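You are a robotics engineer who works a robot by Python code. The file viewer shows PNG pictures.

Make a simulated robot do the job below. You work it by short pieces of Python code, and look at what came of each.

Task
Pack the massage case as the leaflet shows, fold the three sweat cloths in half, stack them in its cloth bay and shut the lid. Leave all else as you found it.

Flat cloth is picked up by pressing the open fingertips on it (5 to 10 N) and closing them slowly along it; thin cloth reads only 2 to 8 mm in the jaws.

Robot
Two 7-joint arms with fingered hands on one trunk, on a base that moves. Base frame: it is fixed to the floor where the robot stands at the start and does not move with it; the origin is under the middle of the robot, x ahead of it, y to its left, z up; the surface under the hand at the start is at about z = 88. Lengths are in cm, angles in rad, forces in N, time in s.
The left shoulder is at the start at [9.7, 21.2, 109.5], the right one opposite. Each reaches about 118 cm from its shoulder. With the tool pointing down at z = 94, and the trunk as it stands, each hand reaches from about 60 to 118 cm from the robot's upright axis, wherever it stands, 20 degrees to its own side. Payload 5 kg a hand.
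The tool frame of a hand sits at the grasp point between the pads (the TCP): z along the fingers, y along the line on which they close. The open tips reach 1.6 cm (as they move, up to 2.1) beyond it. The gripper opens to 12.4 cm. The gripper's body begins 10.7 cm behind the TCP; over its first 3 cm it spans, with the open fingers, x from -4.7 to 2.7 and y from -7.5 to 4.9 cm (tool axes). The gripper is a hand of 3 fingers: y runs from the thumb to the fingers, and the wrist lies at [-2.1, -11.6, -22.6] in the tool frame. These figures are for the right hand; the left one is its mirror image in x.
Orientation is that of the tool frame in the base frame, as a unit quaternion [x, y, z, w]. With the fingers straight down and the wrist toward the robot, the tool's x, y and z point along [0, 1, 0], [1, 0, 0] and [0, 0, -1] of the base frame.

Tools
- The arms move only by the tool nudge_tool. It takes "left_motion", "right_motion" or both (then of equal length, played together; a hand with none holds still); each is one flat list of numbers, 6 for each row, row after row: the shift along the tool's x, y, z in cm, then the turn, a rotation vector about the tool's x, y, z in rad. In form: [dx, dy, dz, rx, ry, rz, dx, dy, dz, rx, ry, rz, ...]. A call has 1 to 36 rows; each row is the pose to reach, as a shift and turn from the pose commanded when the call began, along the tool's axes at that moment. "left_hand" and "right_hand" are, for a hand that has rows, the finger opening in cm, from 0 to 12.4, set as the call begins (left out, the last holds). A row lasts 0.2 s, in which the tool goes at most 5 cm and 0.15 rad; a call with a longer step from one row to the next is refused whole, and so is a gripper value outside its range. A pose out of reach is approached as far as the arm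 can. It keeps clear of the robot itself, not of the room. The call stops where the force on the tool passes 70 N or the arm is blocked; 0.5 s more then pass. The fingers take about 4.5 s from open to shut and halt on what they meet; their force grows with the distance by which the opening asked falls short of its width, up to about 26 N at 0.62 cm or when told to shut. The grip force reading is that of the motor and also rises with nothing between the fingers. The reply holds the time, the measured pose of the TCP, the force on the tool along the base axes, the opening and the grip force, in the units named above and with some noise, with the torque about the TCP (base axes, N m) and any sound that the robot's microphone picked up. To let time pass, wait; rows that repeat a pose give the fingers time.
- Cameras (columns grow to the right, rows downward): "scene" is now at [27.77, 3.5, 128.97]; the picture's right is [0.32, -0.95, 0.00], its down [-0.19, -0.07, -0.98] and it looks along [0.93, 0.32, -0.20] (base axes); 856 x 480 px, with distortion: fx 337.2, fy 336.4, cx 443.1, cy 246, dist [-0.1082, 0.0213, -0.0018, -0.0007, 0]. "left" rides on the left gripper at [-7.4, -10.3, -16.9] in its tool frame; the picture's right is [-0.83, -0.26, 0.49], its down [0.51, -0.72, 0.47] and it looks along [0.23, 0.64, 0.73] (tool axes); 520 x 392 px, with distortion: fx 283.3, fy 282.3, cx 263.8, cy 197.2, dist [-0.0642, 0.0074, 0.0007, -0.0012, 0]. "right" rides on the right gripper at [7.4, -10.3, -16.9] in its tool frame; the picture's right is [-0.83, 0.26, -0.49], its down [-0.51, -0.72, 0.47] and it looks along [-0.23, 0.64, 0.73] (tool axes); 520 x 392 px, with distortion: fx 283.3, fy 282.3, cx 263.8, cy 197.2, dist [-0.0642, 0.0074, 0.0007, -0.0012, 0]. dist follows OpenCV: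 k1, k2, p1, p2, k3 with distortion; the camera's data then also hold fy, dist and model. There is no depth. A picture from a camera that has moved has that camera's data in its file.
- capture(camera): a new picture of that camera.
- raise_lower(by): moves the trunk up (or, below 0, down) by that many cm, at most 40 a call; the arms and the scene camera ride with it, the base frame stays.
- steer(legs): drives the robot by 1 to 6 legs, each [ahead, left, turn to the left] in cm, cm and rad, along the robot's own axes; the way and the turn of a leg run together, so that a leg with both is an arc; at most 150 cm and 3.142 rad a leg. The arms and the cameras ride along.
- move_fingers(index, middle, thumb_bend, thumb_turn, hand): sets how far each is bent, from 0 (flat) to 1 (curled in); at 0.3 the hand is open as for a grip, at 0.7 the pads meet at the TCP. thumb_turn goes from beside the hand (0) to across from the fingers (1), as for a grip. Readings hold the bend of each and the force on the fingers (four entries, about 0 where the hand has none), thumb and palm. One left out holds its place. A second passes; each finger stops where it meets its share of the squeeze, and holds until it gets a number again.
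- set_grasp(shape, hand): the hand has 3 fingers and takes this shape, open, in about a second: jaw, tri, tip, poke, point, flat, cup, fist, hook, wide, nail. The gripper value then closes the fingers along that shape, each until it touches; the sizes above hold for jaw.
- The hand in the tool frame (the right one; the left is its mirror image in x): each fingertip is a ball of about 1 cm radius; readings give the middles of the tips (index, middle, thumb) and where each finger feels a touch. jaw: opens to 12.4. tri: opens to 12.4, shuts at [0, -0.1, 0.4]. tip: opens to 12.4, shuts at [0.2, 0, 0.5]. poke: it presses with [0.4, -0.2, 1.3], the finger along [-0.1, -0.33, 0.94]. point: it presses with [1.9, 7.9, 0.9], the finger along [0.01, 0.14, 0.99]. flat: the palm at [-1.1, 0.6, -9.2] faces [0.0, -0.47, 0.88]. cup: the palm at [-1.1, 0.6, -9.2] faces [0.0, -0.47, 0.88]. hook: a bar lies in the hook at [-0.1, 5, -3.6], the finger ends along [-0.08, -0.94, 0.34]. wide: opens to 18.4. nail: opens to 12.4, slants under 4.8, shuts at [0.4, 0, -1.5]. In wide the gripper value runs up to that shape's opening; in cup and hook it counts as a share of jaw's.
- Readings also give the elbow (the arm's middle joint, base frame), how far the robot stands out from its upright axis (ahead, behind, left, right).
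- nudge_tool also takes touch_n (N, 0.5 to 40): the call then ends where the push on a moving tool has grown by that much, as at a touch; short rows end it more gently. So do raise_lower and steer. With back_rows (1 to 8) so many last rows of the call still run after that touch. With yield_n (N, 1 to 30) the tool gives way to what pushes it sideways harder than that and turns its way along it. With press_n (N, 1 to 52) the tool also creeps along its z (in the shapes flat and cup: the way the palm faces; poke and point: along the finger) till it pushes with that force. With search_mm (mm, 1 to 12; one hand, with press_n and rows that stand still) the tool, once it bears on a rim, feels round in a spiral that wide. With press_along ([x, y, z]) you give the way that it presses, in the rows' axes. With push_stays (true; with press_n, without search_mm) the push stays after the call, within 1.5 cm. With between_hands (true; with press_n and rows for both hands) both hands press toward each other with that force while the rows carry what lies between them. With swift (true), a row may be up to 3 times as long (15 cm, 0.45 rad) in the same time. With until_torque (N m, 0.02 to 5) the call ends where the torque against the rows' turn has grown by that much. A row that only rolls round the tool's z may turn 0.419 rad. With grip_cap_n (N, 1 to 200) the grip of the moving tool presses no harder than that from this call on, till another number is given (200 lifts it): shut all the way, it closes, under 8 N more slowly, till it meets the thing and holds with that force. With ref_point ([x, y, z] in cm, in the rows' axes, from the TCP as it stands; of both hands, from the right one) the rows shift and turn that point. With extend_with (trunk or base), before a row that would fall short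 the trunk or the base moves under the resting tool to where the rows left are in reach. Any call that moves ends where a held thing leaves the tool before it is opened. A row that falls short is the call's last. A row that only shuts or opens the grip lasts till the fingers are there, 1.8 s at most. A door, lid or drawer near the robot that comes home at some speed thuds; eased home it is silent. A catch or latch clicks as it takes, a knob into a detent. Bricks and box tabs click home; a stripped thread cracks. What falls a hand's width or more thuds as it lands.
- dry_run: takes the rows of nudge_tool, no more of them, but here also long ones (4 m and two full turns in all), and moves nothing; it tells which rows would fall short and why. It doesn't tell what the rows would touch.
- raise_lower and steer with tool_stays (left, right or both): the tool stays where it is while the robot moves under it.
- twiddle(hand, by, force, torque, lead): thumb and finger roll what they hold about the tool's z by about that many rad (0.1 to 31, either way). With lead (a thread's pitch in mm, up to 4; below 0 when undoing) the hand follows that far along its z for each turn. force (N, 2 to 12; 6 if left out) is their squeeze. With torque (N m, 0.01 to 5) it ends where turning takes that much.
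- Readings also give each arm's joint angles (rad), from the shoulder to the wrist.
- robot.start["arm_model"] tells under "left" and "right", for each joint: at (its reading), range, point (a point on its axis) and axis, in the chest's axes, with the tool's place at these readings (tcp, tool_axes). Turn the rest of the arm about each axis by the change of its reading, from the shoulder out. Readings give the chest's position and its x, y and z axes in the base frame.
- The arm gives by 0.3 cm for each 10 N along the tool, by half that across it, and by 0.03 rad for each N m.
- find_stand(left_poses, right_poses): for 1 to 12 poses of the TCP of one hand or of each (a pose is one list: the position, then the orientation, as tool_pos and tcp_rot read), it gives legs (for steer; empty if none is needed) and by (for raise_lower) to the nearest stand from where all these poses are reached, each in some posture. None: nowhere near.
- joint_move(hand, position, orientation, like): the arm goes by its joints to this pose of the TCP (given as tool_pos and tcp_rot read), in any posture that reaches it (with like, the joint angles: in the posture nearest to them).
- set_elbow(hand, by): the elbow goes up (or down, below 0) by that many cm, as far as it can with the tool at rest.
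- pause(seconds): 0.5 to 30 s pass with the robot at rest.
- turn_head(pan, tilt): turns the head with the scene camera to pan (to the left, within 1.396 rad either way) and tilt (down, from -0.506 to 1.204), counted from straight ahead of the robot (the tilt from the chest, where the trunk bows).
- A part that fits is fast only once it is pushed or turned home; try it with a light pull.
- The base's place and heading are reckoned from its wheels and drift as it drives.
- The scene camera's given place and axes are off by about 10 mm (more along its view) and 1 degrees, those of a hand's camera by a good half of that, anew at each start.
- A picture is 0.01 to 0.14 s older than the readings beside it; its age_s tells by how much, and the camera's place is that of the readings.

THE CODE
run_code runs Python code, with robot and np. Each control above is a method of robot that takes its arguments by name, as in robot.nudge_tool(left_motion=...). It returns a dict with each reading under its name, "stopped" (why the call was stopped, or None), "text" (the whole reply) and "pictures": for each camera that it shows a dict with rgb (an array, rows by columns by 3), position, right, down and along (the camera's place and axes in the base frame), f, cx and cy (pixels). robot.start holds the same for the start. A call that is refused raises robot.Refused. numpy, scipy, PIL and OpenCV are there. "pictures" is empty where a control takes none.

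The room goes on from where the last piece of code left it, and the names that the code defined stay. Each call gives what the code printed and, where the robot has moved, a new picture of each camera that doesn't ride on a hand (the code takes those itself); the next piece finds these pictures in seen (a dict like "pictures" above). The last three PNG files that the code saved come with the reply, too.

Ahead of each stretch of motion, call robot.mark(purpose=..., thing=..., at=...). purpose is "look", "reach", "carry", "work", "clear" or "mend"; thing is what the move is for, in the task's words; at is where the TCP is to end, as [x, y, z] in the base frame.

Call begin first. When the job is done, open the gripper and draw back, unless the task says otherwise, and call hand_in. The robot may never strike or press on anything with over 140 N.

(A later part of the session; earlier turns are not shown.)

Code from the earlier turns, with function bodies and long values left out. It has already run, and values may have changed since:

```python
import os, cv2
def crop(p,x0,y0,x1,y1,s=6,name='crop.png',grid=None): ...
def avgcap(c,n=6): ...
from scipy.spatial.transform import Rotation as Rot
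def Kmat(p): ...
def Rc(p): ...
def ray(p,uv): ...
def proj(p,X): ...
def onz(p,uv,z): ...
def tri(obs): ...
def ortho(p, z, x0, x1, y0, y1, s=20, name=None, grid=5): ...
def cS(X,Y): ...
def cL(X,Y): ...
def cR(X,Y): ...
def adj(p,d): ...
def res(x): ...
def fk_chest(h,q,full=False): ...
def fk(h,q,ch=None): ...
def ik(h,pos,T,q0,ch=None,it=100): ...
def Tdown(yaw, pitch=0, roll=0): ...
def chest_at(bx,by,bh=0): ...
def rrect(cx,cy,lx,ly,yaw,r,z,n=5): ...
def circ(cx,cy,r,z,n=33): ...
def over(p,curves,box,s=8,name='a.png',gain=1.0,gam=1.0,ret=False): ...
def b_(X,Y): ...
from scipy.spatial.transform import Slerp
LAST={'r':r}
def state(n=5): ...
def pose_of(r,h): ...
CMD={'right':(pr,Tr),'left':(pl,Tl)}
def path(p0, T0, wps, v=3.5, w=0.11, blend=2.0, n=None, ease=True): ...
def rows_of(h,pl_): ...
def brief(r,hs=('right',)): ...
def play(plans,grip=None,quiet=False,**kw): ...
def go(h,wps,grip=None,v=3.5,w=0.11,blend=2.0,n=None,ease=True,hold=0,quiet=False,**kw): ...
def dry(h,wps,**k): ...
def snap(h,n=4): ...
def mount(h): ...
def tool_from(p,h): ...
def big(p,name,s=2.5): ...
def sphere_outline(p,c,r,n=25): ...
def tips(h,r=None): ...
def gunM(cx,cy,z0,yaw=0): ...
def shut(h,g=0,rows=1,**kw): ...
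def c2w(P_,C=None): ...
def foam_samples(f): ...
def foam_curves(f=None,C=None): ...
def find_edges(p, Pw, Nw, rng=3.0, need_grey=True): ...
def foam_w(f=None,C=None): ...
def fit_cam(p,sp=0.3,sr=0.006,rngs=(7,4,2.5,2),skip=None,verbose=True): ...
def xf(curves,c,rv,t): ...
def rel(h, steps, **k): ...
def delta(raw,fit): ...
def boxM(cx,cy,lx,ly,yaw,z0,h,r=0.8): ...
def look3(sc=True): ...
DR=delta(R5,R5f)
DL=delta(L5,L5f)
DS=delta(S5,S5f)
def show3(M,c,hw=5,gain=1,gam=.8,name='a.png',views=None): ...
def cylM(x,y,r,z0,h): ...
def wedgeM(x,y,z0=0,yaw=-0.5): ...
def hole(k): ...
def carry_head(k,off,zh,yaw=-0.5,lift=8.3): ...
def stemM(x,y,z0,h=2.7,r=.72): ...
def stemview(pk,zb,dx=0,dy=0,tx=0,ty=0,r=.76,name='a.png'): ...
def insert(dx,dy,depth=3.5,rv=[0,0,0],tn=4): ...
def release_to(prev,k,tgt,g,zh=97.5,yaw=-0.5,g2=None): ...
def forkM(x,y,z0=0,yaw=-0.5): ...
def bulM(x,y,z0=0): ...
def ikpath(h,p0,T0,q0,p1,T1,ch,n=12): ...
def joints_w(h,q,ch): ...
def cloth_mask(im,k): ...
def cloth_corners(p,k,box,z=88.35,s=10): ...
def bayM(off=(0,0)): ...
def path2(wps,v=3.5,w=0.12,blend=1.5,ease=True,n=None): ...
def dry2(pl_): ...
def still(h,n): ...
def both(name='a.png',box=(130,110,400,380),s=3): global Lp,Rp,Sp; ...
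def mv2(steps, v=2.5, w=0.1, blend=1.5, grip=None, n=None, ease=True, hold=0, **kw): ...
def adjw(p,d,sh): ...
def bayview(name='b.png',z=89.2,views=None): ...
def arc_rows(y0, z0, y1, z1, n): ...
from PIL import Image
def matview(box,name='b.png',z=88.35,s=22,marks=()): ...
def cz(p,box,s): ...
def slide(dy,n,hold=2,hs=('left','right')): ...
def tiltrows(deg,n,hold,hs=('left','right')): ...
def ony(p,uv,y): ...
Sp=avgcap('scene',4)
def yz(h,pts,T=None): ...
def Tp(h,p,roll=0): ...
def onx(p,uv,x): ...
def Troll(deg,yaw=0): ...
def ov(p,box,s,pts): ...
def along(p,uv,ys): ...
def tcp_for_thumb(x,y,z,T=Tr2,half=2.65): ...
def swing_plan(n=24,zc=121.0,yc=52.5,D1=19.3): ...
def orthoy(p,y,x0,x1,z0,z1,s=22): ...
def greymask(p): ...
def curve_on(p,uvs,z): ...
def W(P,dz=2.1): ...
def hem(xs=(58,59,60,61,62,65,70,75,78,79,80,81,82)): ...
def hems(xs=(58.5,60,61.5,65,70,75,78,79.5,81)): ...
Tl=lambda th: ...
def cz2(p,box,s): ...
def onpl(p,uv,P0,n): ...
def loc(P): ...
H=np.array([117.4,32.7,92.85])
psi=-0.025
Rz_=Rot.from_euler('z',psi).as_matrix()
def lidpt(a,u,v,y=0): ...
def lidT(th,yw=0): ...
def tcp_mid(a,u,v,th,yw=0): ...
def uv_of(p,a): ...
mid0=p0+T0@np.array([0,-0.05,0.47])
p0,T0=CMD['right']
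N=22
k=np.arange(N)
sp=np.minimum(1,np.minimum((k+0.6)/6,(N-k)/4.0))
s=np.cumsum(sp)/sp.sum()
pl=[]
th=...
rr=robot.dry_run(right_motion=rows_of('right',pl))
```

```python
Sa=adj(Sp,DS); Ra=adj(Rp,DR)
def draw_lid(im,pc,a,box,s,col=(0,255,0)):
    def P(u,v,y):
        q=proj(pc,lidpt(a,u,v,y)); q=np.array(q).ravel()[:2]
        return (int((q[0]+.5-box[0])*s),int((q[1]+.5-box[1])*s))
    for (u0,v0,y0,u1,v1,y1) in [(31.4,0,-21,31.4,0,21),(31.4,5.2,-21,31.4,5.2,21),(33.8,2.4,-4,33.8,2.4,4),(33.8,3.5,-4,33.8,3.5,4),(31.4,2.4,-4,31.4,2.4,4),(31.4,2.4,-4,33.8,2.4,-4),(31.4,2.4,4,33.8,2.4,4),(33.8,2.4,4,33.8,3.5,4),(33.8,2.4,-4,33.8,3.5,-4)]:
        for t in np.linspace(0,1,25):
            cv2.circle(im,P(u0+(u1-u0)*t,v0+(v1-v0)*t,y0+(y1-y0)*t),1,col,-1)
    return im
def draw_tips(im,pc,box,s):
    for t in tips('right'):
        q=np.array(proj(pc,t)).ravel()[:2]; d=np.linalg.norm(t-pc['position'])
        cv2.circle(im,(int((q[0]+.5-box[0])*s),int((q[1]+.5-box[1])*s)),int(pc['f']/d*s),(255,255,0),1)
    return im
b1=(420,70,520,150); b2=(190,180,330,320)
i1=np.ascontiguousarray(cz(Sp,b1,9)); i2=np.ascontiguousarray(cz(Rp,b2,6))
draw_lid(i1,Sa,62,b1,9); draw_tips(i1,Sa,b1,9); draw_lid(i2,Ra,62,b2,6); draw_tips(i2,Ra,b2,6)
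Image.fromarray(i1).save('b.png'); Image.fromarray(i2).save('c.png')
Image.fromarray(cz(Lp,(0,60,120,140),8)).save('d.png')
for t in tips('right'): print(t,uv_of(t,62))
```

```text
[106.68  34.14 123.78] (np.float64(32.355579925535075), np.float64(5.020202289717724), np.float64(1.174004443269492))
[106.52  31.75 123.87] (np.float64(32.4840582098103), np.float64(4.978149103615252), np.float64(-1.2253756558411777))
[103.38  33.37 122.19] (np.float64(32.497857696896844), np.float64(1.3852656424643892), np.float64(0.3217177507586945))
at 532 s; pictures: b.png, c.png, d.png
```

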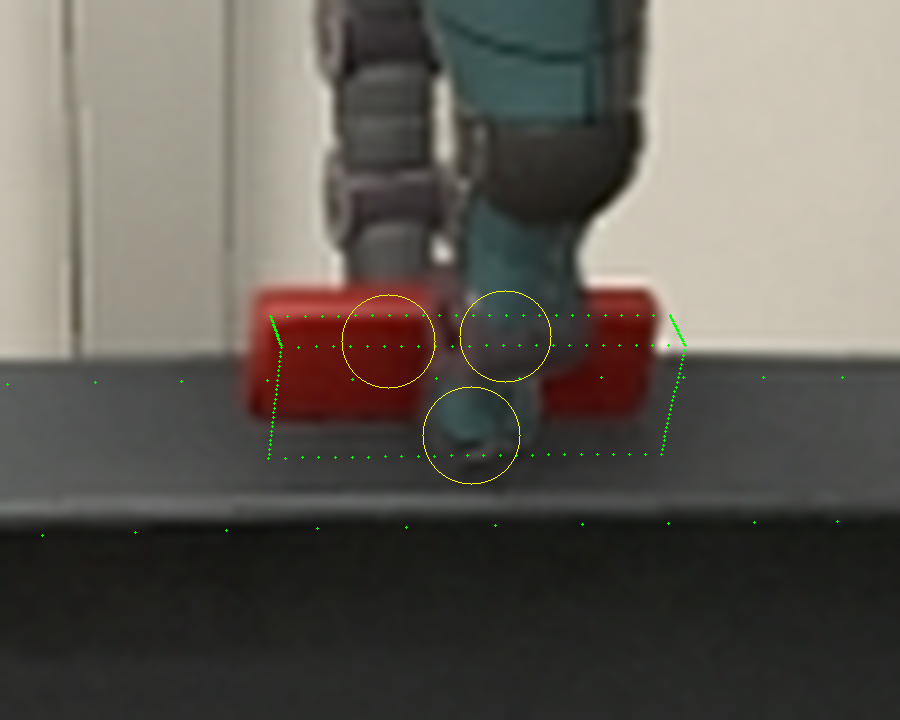

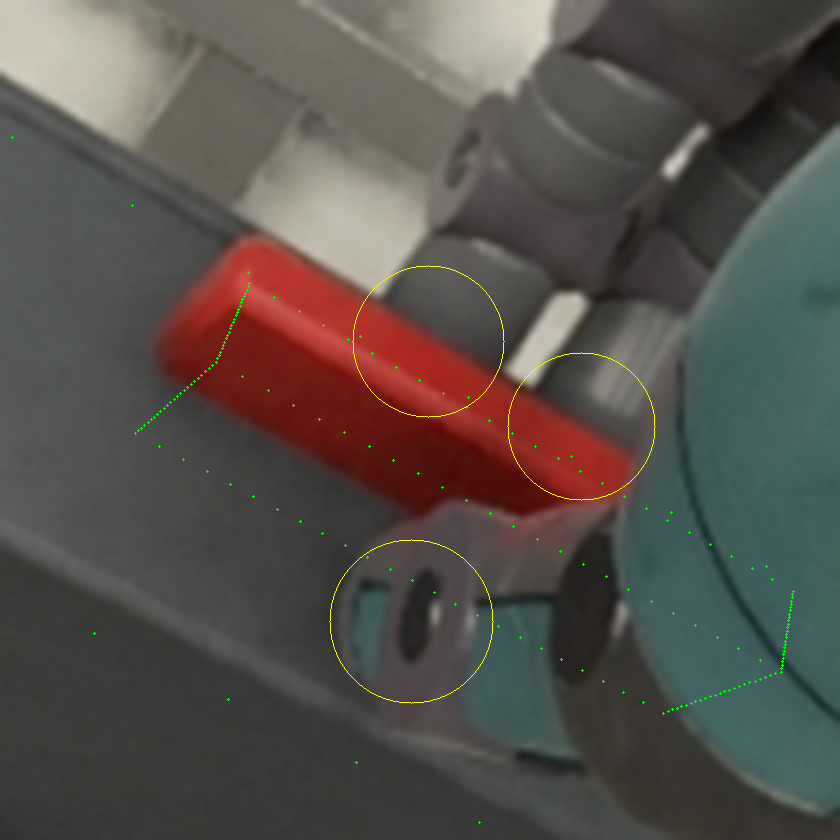

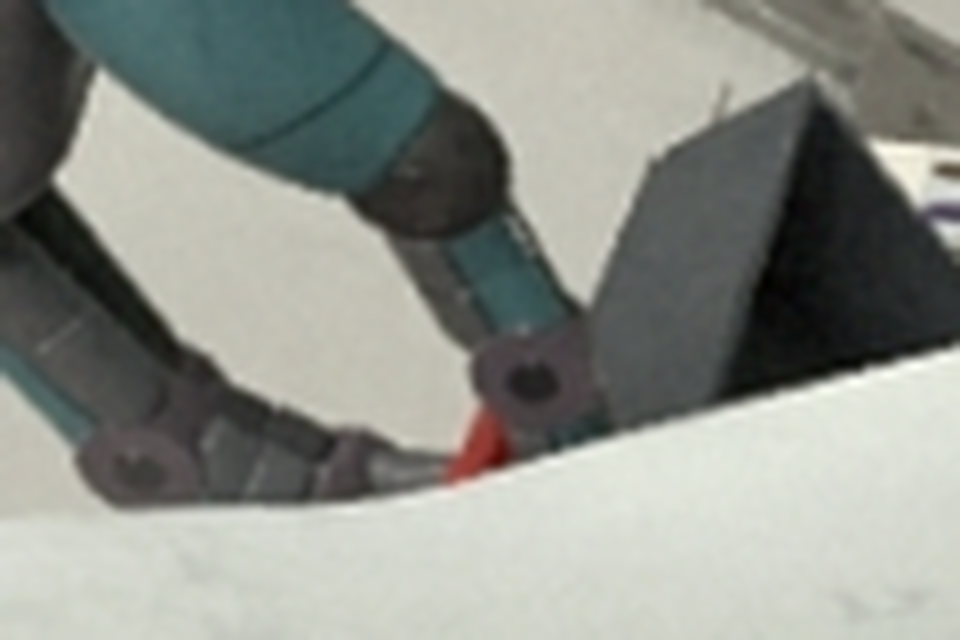

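```python
from scipy.interpolate import PchipInterpolator as PC
TH=np.array([0,-3.85,0.35]); IX=np.array([0.9,3.75,0.5]); MD=np.array([-1.57,3.85,0.48])
def tcp_th(a,u,th,yw,v=1.4):
    T=lidT(th,yw); return (lidpt(a,u,v,0.3)-T@TH,T)
p0,T0=CMD['right']
print('open in place',[np.round(uv_of(p0+T0@t,63.2)[:2],2) for t in (TH,IX,MD)])
AS=[-3,0,15,30,45,58.8]
fth=PC(AS,[50,50,48,43,33,23]); fyw=PC(AS,[36,36,32,23,11,1]); fu=PC(AS,[33.1,33.1,33.05,33.0,32.9,32.55])
def poseA(a): return tcp_th(a,float(fu(a)),float(fth(a)),float(fyw(a)))
for a in [58.8,55,50,45,40,35,30,25,20,15,10,5,0]:
    p,T=poseA(a)
    # angle at which the lid's top meets the index
    aa=np.arange(a-3,a+8,0.05); 
    def cl(t,b):
        u,v,_=uv_of(p+T@t,b); return np.hypot(max(u-31.4,0),v-5.2)*np.sign(v-5.2)-1.05
    c=np.array([min(cl(IX,b),cl(MD,b)) for b in aa]); b=aa[np.argmax(c<0)]
    print(a,p.round(1),'on thumb',[np.round(uv_of(p+T@t,a)[:2],1) for t in (IX,MD)],'lag %.1f'%(b-a),[np.round(uv_of(p+T@t,b)[:2],1) for t in (TH,IX,MD)],'wrist z %.1f'%(p+T@[-2.1,-11.6,-22.6])[2])
pA=poseA(58.8); print('A',pA[0]-p0,[np.round(uv_of(pA[0]+pA[1]@t,63.2)[:2],2) for t in (TH,IX,MD)])
pl=[poseA(a) for a in np.linspace(58.8,-2,30)]
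dry2({'right':pl})
```

```text
open in place [array([32.52, -1.33]), array([32.57,  6.28]), array([32.6 ,  6.37])]
58.8 [105.2  33.4 123.2] on thumb [array([31.3,  8.9]), array([31.3,  9. ])] lag 5.1 [array([32.5, -1.5]), array([32. ,  6.1]), array([32. ,  6.2])] wrist z 139.5
55 [103.1  33.6 122.4] on thumb [array([31.4,  8.8]), array([31.3,  9.1])] lag 5.0 [array([32.7, -1.5]), array([32. ,  6.1]), array([31.9,  6.3])] wrist z 137.7
50 [100.6  33.8 121.1] on thumb [array([31.4,  8.7]), array([31.2,  9.1])] lag 4.8 [array([32.8, -1.4]), array([32.,  6.]), array([31.8,  6.4])] wrist z 135.1
45 [ 98.1  34.1 119.5] on thumb [array([31.4,  8.6]), array([31.,  9.])] lag 4.5 [array([32.9, -1.2]), array([32. ,  6.1]), array([31.7,  6.5])] wrist z 132.1
40 [ 95.9  34.3 117.7] on thumb [array([31.4,  8.5]), array([30.9,  9. ])] lag 4.3 [array([33. , -1.1]), array([31.9,  6.1]), array([31.5,  6.6])] wrist z 128.9
35 [ 93.8  34.5 115.7] on thumb [array([31.4,  8.4]), array([30.7,  8.9])] lag 4.0 [array([33. , -0.9]), array([31.9,  6.1]), array([31.3,  6.7])] wrist z 125.4
30 [ 91.9  34.6 113.4] on thumb [array([31.3,  8.2]), array([30.5,  8.8])] lag 3.8 [array([33. , -0.8]), array([31.8,  6.2]), array([31. ,  6.8])] wrist z 122.1
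25 [ 90.3  34.8 111. ] on thumb [array([31.2,  8.1]), array([30.2,  8.6])] lag 3.4 [array([33. , -0.6]), array([31.6,  6.2]), array([30.6,  6.8])] wrist z 118.8
20 [ 89.   34.9 108.5] on thumb [array([31. ,  7.9]), array([29.8,  8.5])] lag 3.1 [array([33.1, -0.4]), array([31.4,  6.2]), array([30.2,  6.8])] wrist z 115.5
15 [ 87.9  35.  105.9] on thumb [array([30.7,  7.8]), array([29.4,  8.2])] lag 2.9 [array([33.1, -0.2]), array([31. ,  6.2]), array([29.8,  6.7])] wrist z 112.4
10 [ 87.   35.  103.1] on thumb [array([30.4,  7.6]), array([29. ,  7.9])] lag 2.5 [array([33.1, -0.1]), array([30.7,  6.2]), array([29.3,  6.6])] wrist z 109.2
5 [ 86.4  35.1 100.3] on thumb [array([30. ,  7.4]), array([28.6,  7.6])] lag 2.2 [array([33.1,  0.1]), array([30.3,  6.2]), array([28.8,  6.5])] wrist z 106.1
0 [86.1 35.1 97.4] on thumb [array([29.6,  7.1]), array([28.1,  7.2])] lag 1.7 [array([33.1,  0.4]), array([29.8,  6.2]), array([28.3,  6.4])] wrist z 103.1
A [ 0.37  0.05 -0.17] [array([32.56, -1.1 ]), array([31.92,  6.46]), array([31.91,  6.6 ])]
30 every row is in reach
right fingertips at the last pose, as now bent (base frame): [[86.7, 36.5, 97.4], [88.1, 34.6, 97.4], [85.2, 34.4, 94.6]]
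at 532 s; pictures: scene
```

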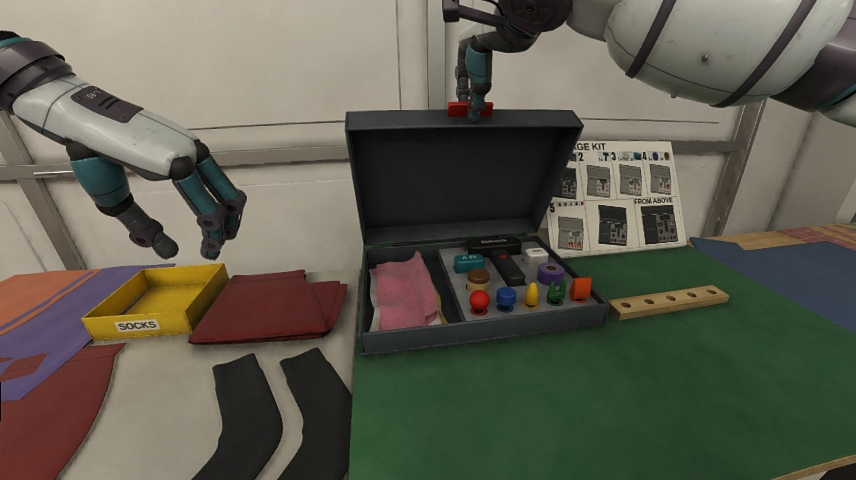

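```python
fth=PC(AS,[50,50,46,38,28,19.5]); fyw=PC(AS,[36,36,30,19,8,0.5]); fu=PC(AS,[33.1,33.1,33.05,33.0,32.85,32.5])
def report(al):
    for a in al:
        p,T=poseA(a)
        aa=np.arange(a-3,a+8,0.05); 
        def cl(t,b):
            u,v,_=uv_of(p+T@t,b); return np.hypot(max(u-31.4,0),v-5.2)*np.sign(v-5.2)-1.05
        c=np.array([min(cl(IX,b),cl(MD,b)) for b in aa]); b=aa[np.argmax(c<0)]
        print(a,p.round(1),'lag %.1f'%(b-a),[np.round(uv_of(p+T@t,b)[:2],1) for t in (TH,IX,MD)])
report([58.8,50,40,30,20,10,0])
p0,T0=CMD['right']; pA,TA=poseA(58.8)
sl=Slerp([0,1],Rot.from_matrix([T0,TA]))
plA=[(p0+(pA-p0)*f,sl(f).as_matrix()) for f in (0.0,0.04,0.1,0.2,0.36,0.58,0.82,1.0)]
N=26; k=np.arange(N); sp=np.minimum(1,np.minimum((k+0.8)/5,(N-k)/4.5)); s=np.cumsum(sp)/sp.sum()
plB=[poseA(58.8+(14-58.8)*si) for si in s]
pl=plA+plB
print('A',[np.round(uv_of(pA+TA@t,63.2)[:2],2) for t in (TH,IX,MD)])
rr=robot.dry_run(right_motion=rows_of('right',pl)); print(rr['text'])
dry2({'right':[poseA(a) for a in np.linspace(58.8,-2.5,30)]})
if 'every row' in rr['text']:
    robot.mark(purpose='work',thing='lid',at=[float(x) for x in pl[-1][0]])
    r=play({'right':pl},5.6)
    print(r['right_elbow'])
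    both()
```

```text
58.8 [105.3  33.3 123. ] lag 4.7 [array([32.5, -1.3]), array([31.4,  6.2]), array([31.4,  6.3])]
50 [100.8  33.7 120.8] lag 4.4 [array([32.8, -1.1]), array([31.3,  6.2]), array([31.1,  6.5])]
40 [ 96.2  34.1 117.4] lag 3.9 [array([32.9, -0.9]), array([31.1,  6.2]), array([30.7,  6.7])]
30 [ 92.2  34.5 113.2] lag 3.5 [array([33. , -0.6]), array([31. ,  6.2]), array([30.3,  6.8])]
20 [ 89.1  34.9 108.4] lag 3.0 [array([33.1, -0.3]), array([30.9,  6.2]), array([29.8,  6.8])]
10 [ 87.1  35.  103.1] lag 2.4 [array([33.1, -0. ]), array([30.5,  6.2]), array([29.2,  6.6])]
0 [86.1 35.1 97.4] lag 1.7 [array([33.1,  0.4]), array([29.8,  6.2]), array([28.3,  6.4])]
A [array([32.51, -1.1 ]), array([31.4 ,  6.41]), array([31.4 ,  6.54])]
every row is in reach
right fingertips at the last pose, as now bent (base frame): [[88.6, 36.4, 106.2], [89.8, 34.3, 106.2], [86.8, 34.3, 103.6]]
30 every row is in reach
right fingertips at the last pose, as now bent (base frame): [[86.7, 36.5, 97.1], [88.1, 34.6, 97.1], [85.2, 34.4, 94.3]]
right t 540.4 pos [ 87.66  34.83 105.22] yaw 29.6 z [ 0.63  0.35 -0.69] F [-0.3, -0.1, -1.9] M [0.12, -0.07, 0.12] gap 5.54 grip 0.1 ff [0.0, 0.0, 0.1, 0.0, 1.5, 0.0] 
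   tips [[0.8, 3.71, 0.52], [-1.54, 3.78, 0.45], [-0.07, -3.85, 0.31]] q [2.215, 1.325, -1.531, 2.328, 0.387, -0.496, 1.248]
   ["right joints allow a turn about the tool's z of: [2.094, -0.349]", 'right_touch: [-, -, [-0.17, -3.37, -1.03]]']
[39.99, -13.5, 110.5]
at 540 s; pictures: scene, a.png
```

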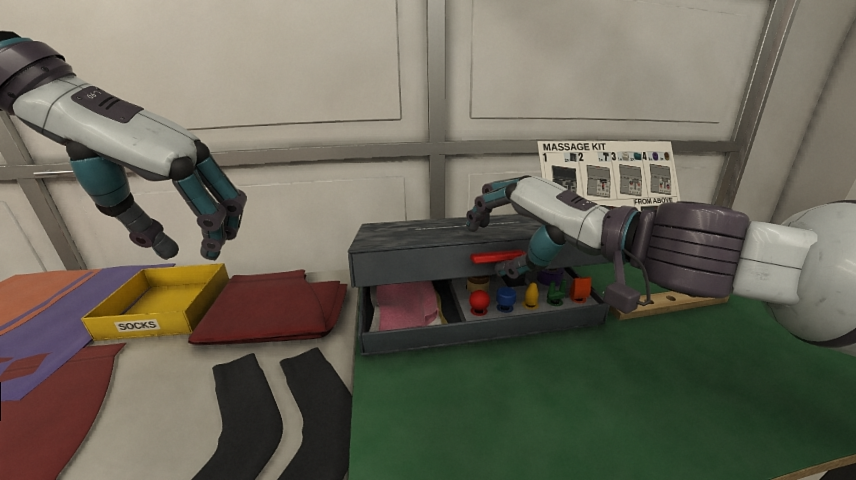

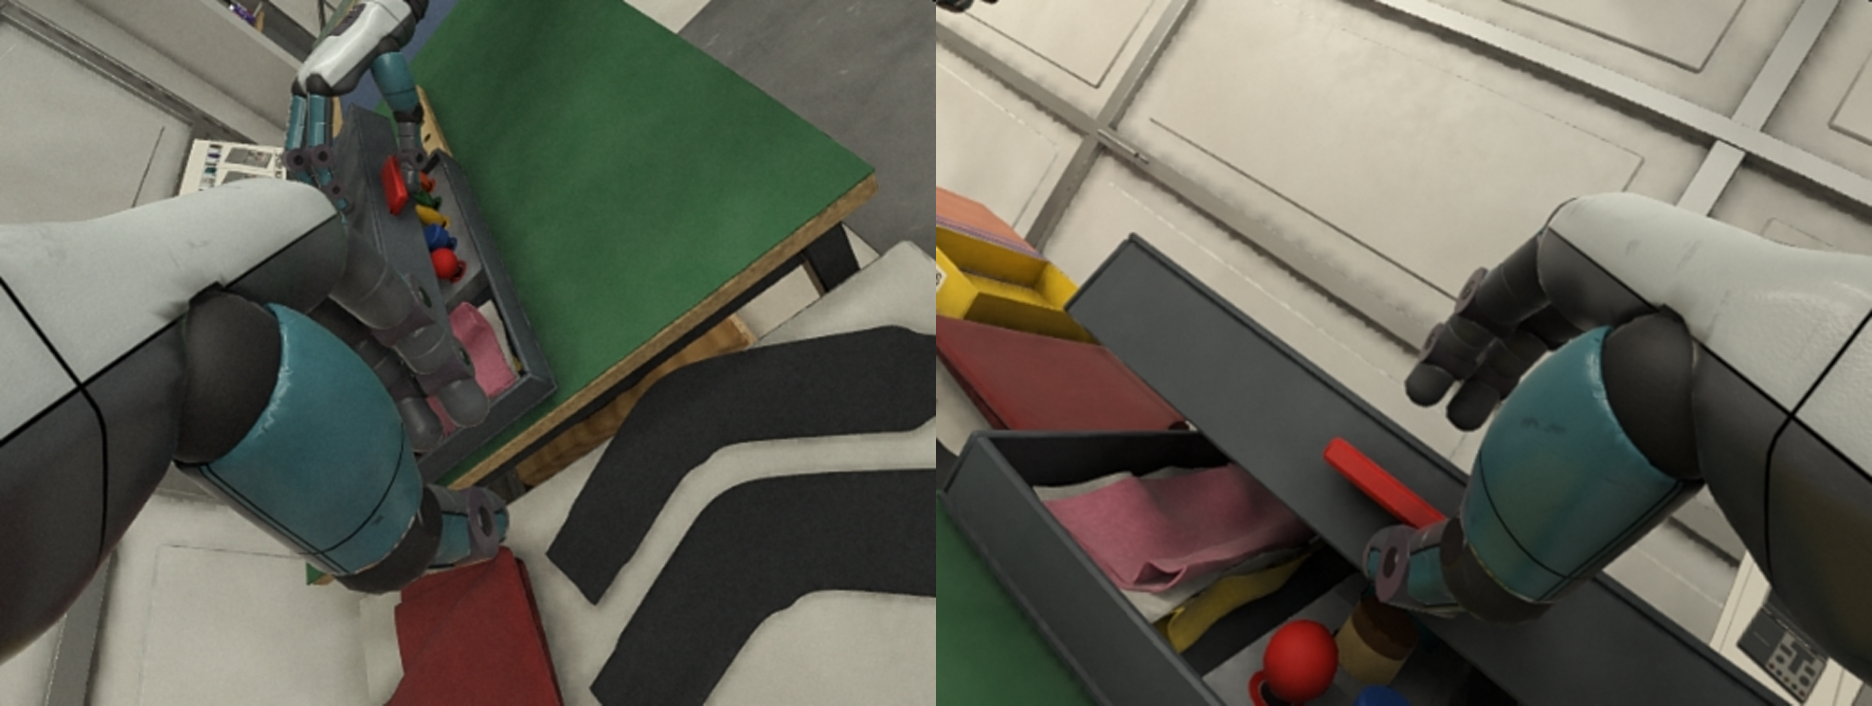

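```python
p0,T0=CMD['right']
tp=p0+T0@np.array([-0.17,-3.37,-1.03]); print('touch',tp,uv_of(tp,14))
for t in tips('right'): print(t,np.round(uv_of(t,14),2))
Sa=adj(Sp,DS); Ra=adj(Rp,DR); La=adj(Lp,DL)
b1=(335,165,660,365); b2=(60,110,330,392); b3=(150,40,320,230)
i1=np.ascontiguousarray(cz(Sp,b1,5)); i2=np.ascontiguousarray(cz(Rp,b2,4)); i3=np.ascontiguousarray(cz(Lp,b3,6))
draw_lid(i1,Sa,14,b1,5); draw_tips(i1,Sa,b1,5); draw_lid(i2,Ra,14,b2,4); draw_tips(i2,Ra,b2,4); draw_lid(i3,La,14,b3,6); draw_tips(i3,La,b3,6)
Image.fromarray(i1).save('b.png'); Image.fromarray(i2).save('c.png'); Image.fromarray(i3).save('d.png')
```

```text
touch [ 85.06  33.17 103.51] (np.float64(33.95698997583943), np.float64(2.518211036863559), np.float64(-0.3427014788124692))
[ 89.83  36.98 107.53] [30.39  7.55  3.59]
[ 90.98  34.94 107.64] [29.26  7.94  1.58]
[ 85.57  33.56 102.23] [33.17  1.4   0.06]
at 540 s; pictures: b.png, c.png, d.png
```

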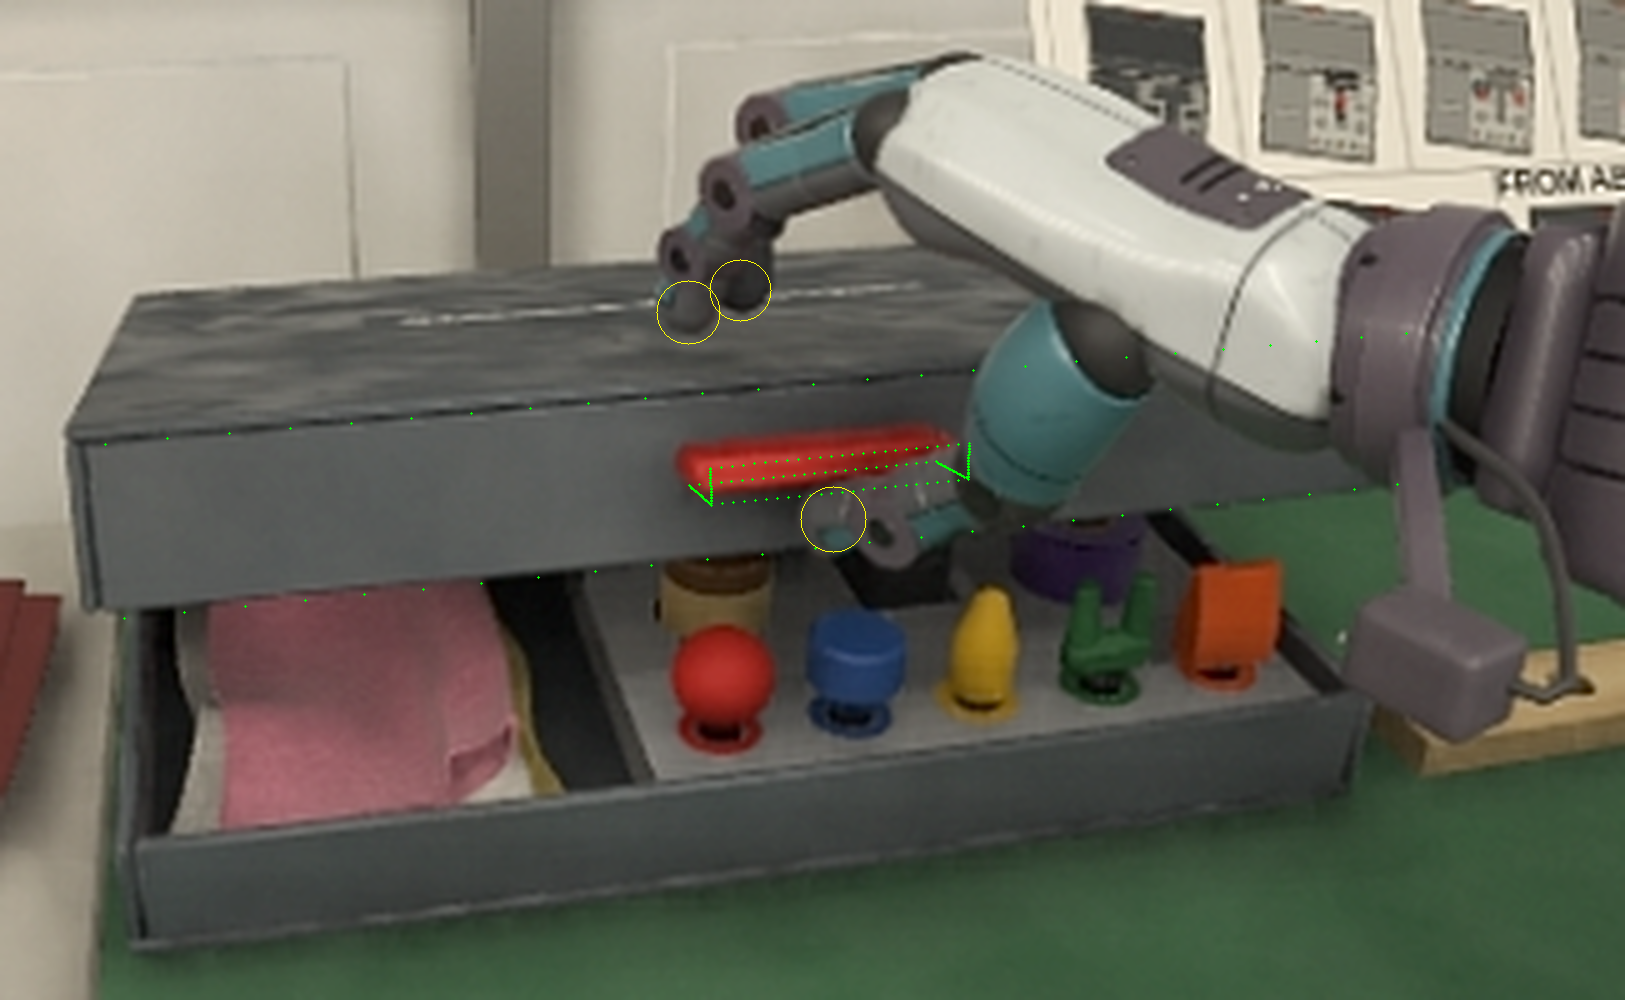

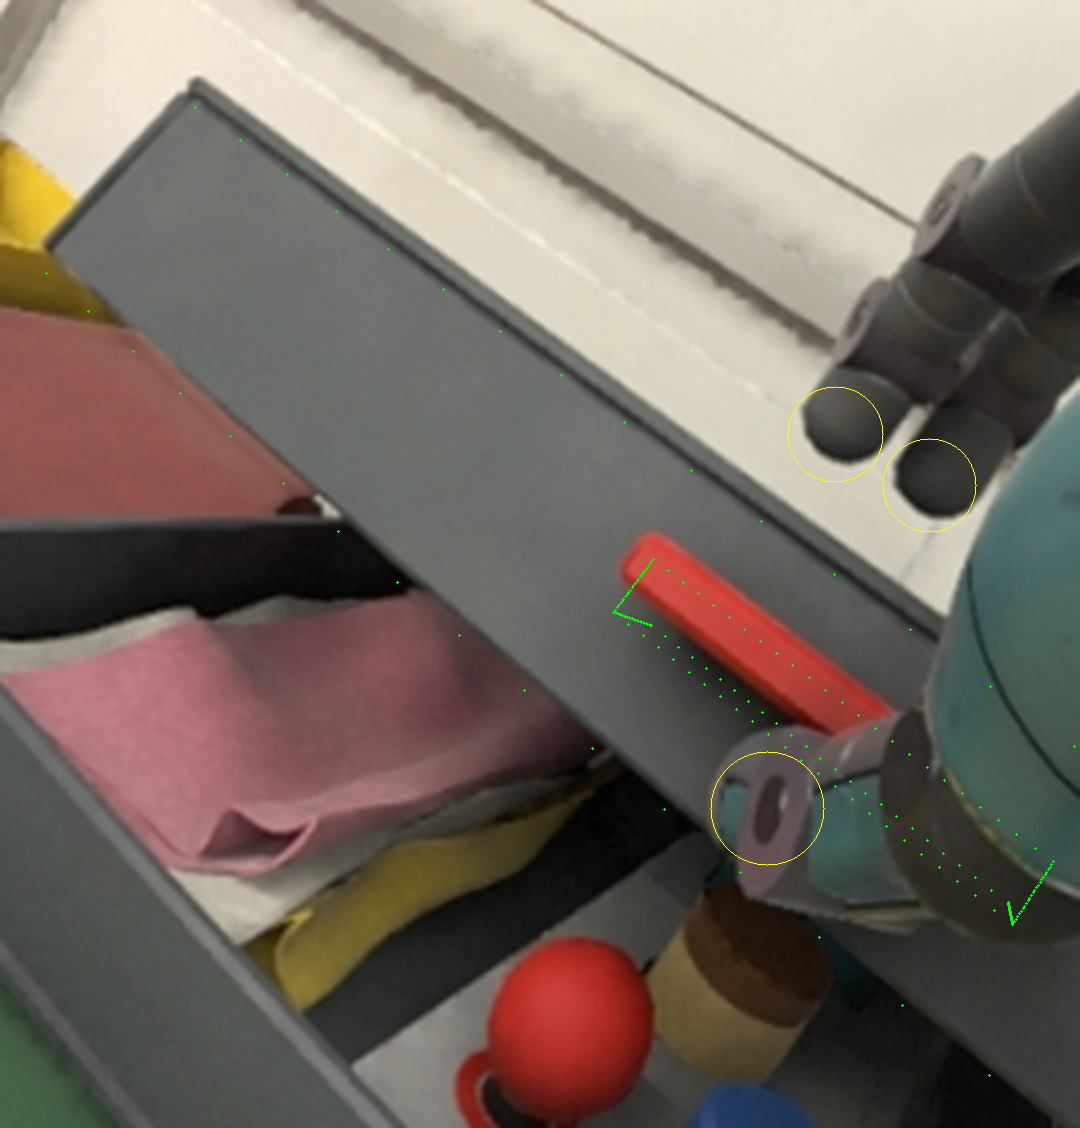

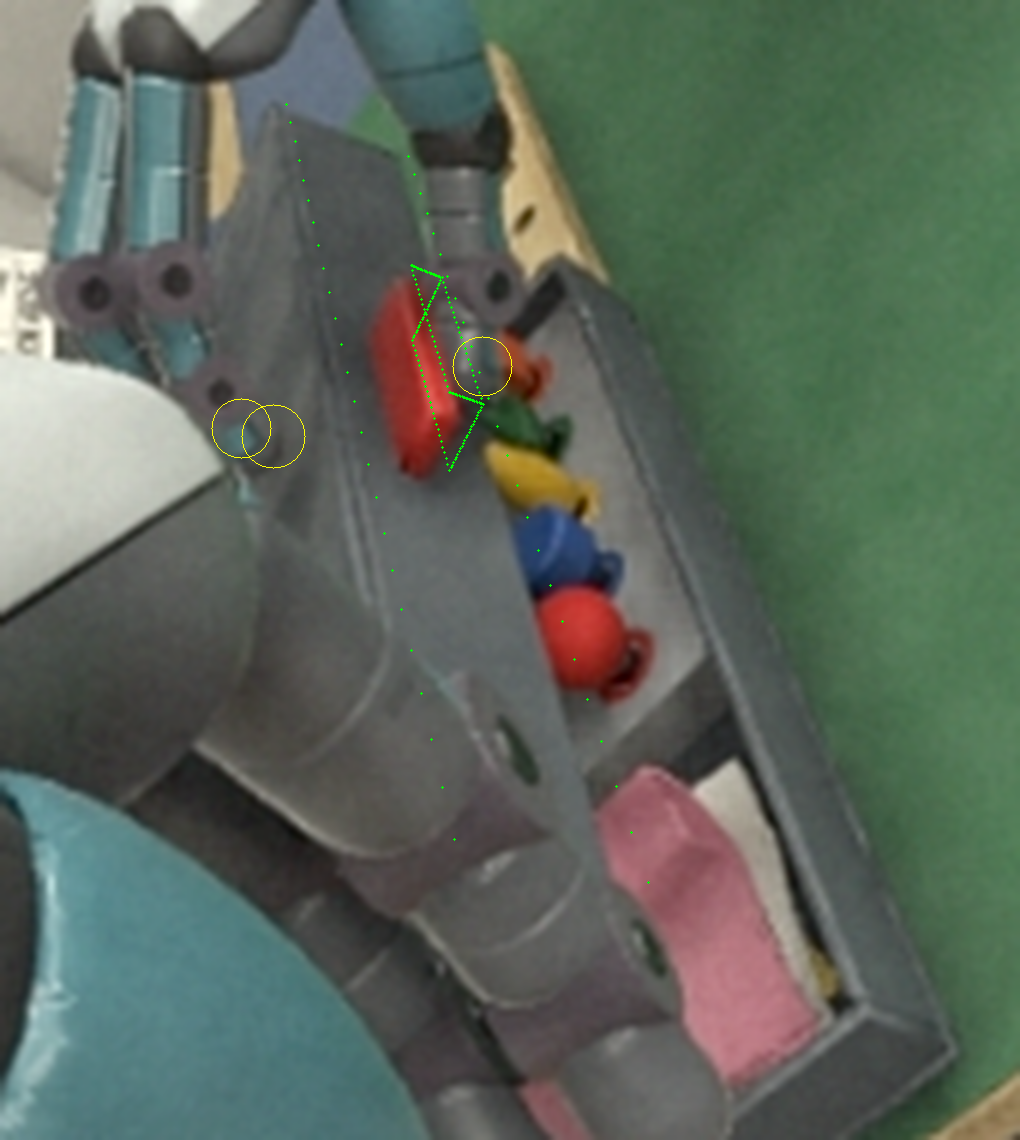

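```python
steps=[0.4,0.7]+[0.9]*11+[0.7,0.6,0.5]+[0.4]*11
al=14-np.cumsum(steps); print(al.round(1),len(al))
pl=[poseA(max(a,-3.0)) if a>=-3 else tcp_th(a,33.1,50,36) for a in al]
rr=robot.dry_run(right_motion=rows_of('right',pl)); print(rr['text'])
if 'every row' in rr['text']:
    robot.mark(purpose='work',thing='lid',at=[float(x) for x in poseA(-2.0)[0]])
    r=play({'right':pl},touch_n=8)
    print(r['right_elbow']); print(tips('right'))
    both()
```

```text
[13.6 12.9 12.  11.1 10.2  9.3  8.4  7.5  6.6  5.7  4.8  3.9  3.   2.3  1.7  1.2  0.8  0.4 -0.  -0.4 -0.8 -1.2 -1.6 -2.  -2.4 -2.8 -3.2] 27
every row is in reach
right fingertips at the last pose, as now bent (base frame): [[87.9, 37.3, 98.1], [89.3, 35.4, 98.2], [84.3, 33.8, 92.5]]
right t 546.6 pos [86.11 35.13 96.34] yaw 34.6 z [ 0.64  0.43 -0.63] F [2.0, -0.1, 1.6] M [0.26, -0.29, 0.07] gap 5.66 grip 0.1 ff [1.3, 2.3, 0.0, 0.0, 0.1, 0.0] 
   tips [[0.9, 3.8, 0.43], [-1.68, 3.76, 0.48], [-0.13, -3.93, 0.44]] q [1.796, 1.353, -1.356, 2.316, -0.257, -0.337, 1.663]
  STOPPED: stopped in row 27 (right hand): the force on the tool changed by as much as was asked; the commanded pose now lies on the row's line, as far along as the tool got
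   ["right joints allow a turn about the tool's z of: [2.269, -5.061]", "stopped in row 27 (right hand): the force on the tool changed by as much as was asked; the commanded pose now lies on the row's line, as far along as the tool got", 'right_touch: [[0.93, 3.16, 0.98], [-1.64, 3.39, 1.35], -]']
[37.9, -13.9, 105.32]
[[87.86 37.43 99.01]
 [89.32 35.3  98.96]
 [84.42 33.8  93.02]]
at 547 s; pictures: scene, a.png
```

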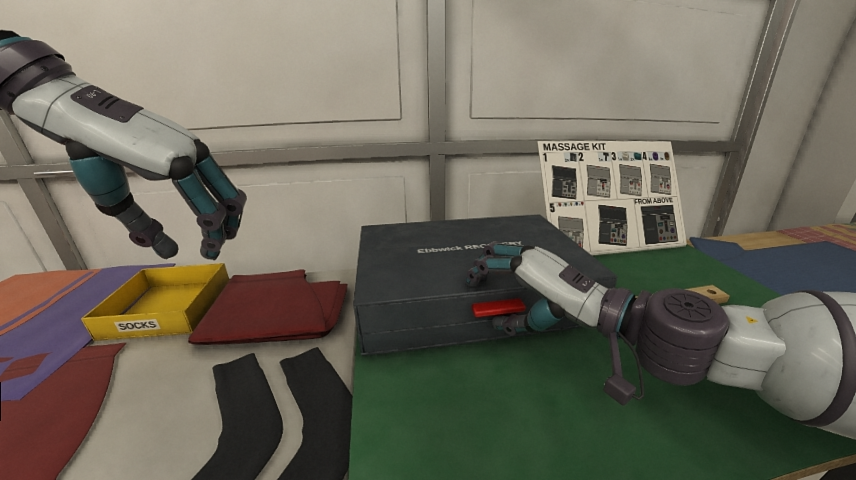

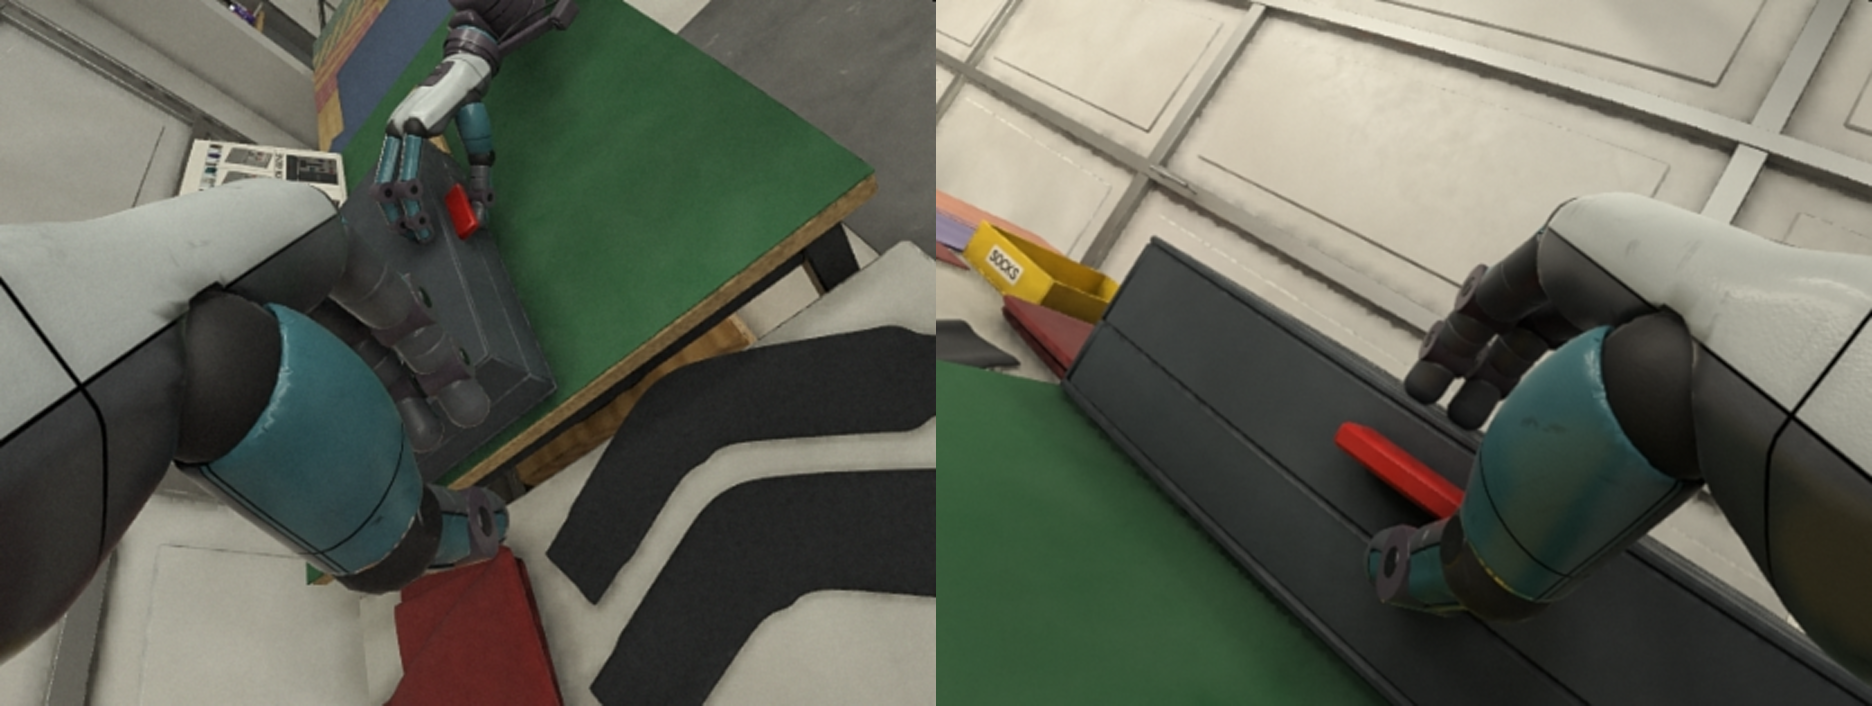

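```python
p0,T0=CMD['right']
wps=[(p0+[-1.2,-0.4,0.45],T0),(p0+[-5.0,-1.2,0.8],lidT(45,37)),(np.array([78.5,29.0,104.0]),lidT(35,36)),(np.array([78.0,24.0,113.0]),lidT(25,32))]
plW=path(p0,T0,wps,v=2.6,w=0.09,blend=1.0)
dry2({'right':plW})
for p,T in plW[:8]:
    print(np.round(p+T@TH,2),np.round(p+T@IX,2),np.round(p+T@MD,2))
```

```text
12 every row is in reach
right fingertips at the last pose, as now bent (base frame): [[80.9, 26.6, 114.2], [82.2, 24.4, 114.1], [75.4, 22.1, 111.0]]
[83.58 33.67 93.37] [87.12 37.21 99.16] [88.55 35.2  99.26]
[81.94 33.21 93.74] [85.61 36.86 99.38] [87.05 34.86 99.48]
[79.57 32.46 94.32] [83.48 36.36 99.62] [84.95 34.38 99.71]
[78.34 31.19 96.  ] [ 82.47  35.22 101.02] [ 83.95  33.24 101.11]
[77.48 29.74 98.06] [ 81.83  33.89 102.79] [ 83.3   31.9  102.87]
[ 76.64  28.29 100.12] [ 81.19  32.55 104.56] [ 82.66  30.56 104.64]
[ 76.02  26.93 102.28] [ 80.78  31.26 106.42] [ 82.23  29.25 106.5 ]
[ 75.76  25.7  104.56] [ 80.73  30.04 108.44] [ 82.15  28.02 108.51]
at 547 s; pictures: scene
```

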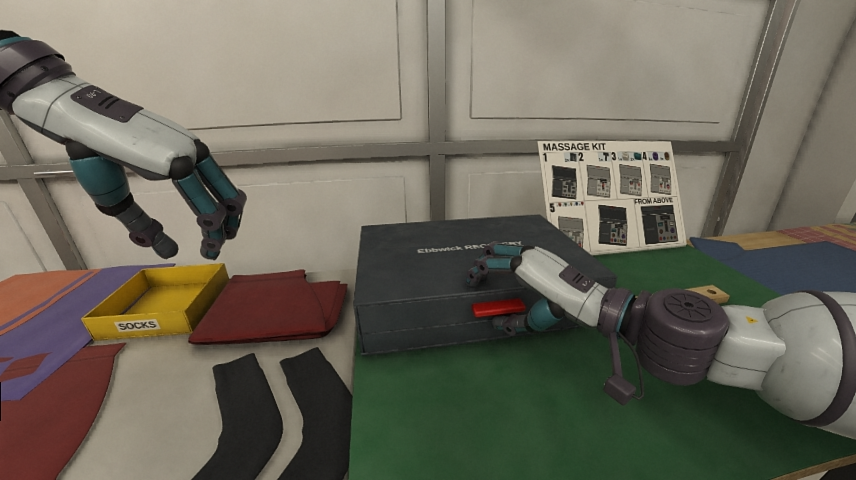

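```python
robot.mark(purpose='clear',thing='lid',at=[float(x) for x in plW[-1][0]])
r=play({'right':plW,'left':still('left',len(plW))},{'right':10.0,'left':10.0})
both()
Image.fromarray(cz(Sp,(300,120,760,400),4)).save('b.png')
```

```text
right t 549.5 pos [ 78.31  24.01 113.01] yaw 30.8 z [ 0.35  0.21 -0.91] F [0.5, 0.1, -0.5] M [0.03, 0.01, 0.04] gap 10.14 grip 0.1 ff [0.0, 0.0, 0.0, 0.0, 0.0, 0.0] 
   tips [[0.83, 5.9, 0.52], [-1.62, 5.99, 0.45], [-0.02, -6.1, 0.44]] q [2.419, 1.494, -1.316, 2.26, 1.611, -0.895, 0.323]
left t 549.5 pos [ 82.02  72.13 111.96] yaw -90.1 z [ 0.26 -0.   -0.97] F [-0.5, -0.3, -0.2] M [0.01, -0.08, 0.04] gap 9.91 grip 0.1 ff [0.0, 0.1, 0.0, 0.1, 0.1, 0.0] 
   tips [[-0.9, 5.94, 0.54], [1.62, 5.9, 0.49], [0.04, -6.09, 0.27]] q [2.063, 0.991, -0.838, 1.955, 1.902, -1.494, -0.602]
   ["left joints allow a turn about the tool's z of: [2.443, -3.316]", "right joints allow a turn about the tool's z of: [2.443, -3.491]"]
at 550 s; pictures: scene, a.png, b.png
```

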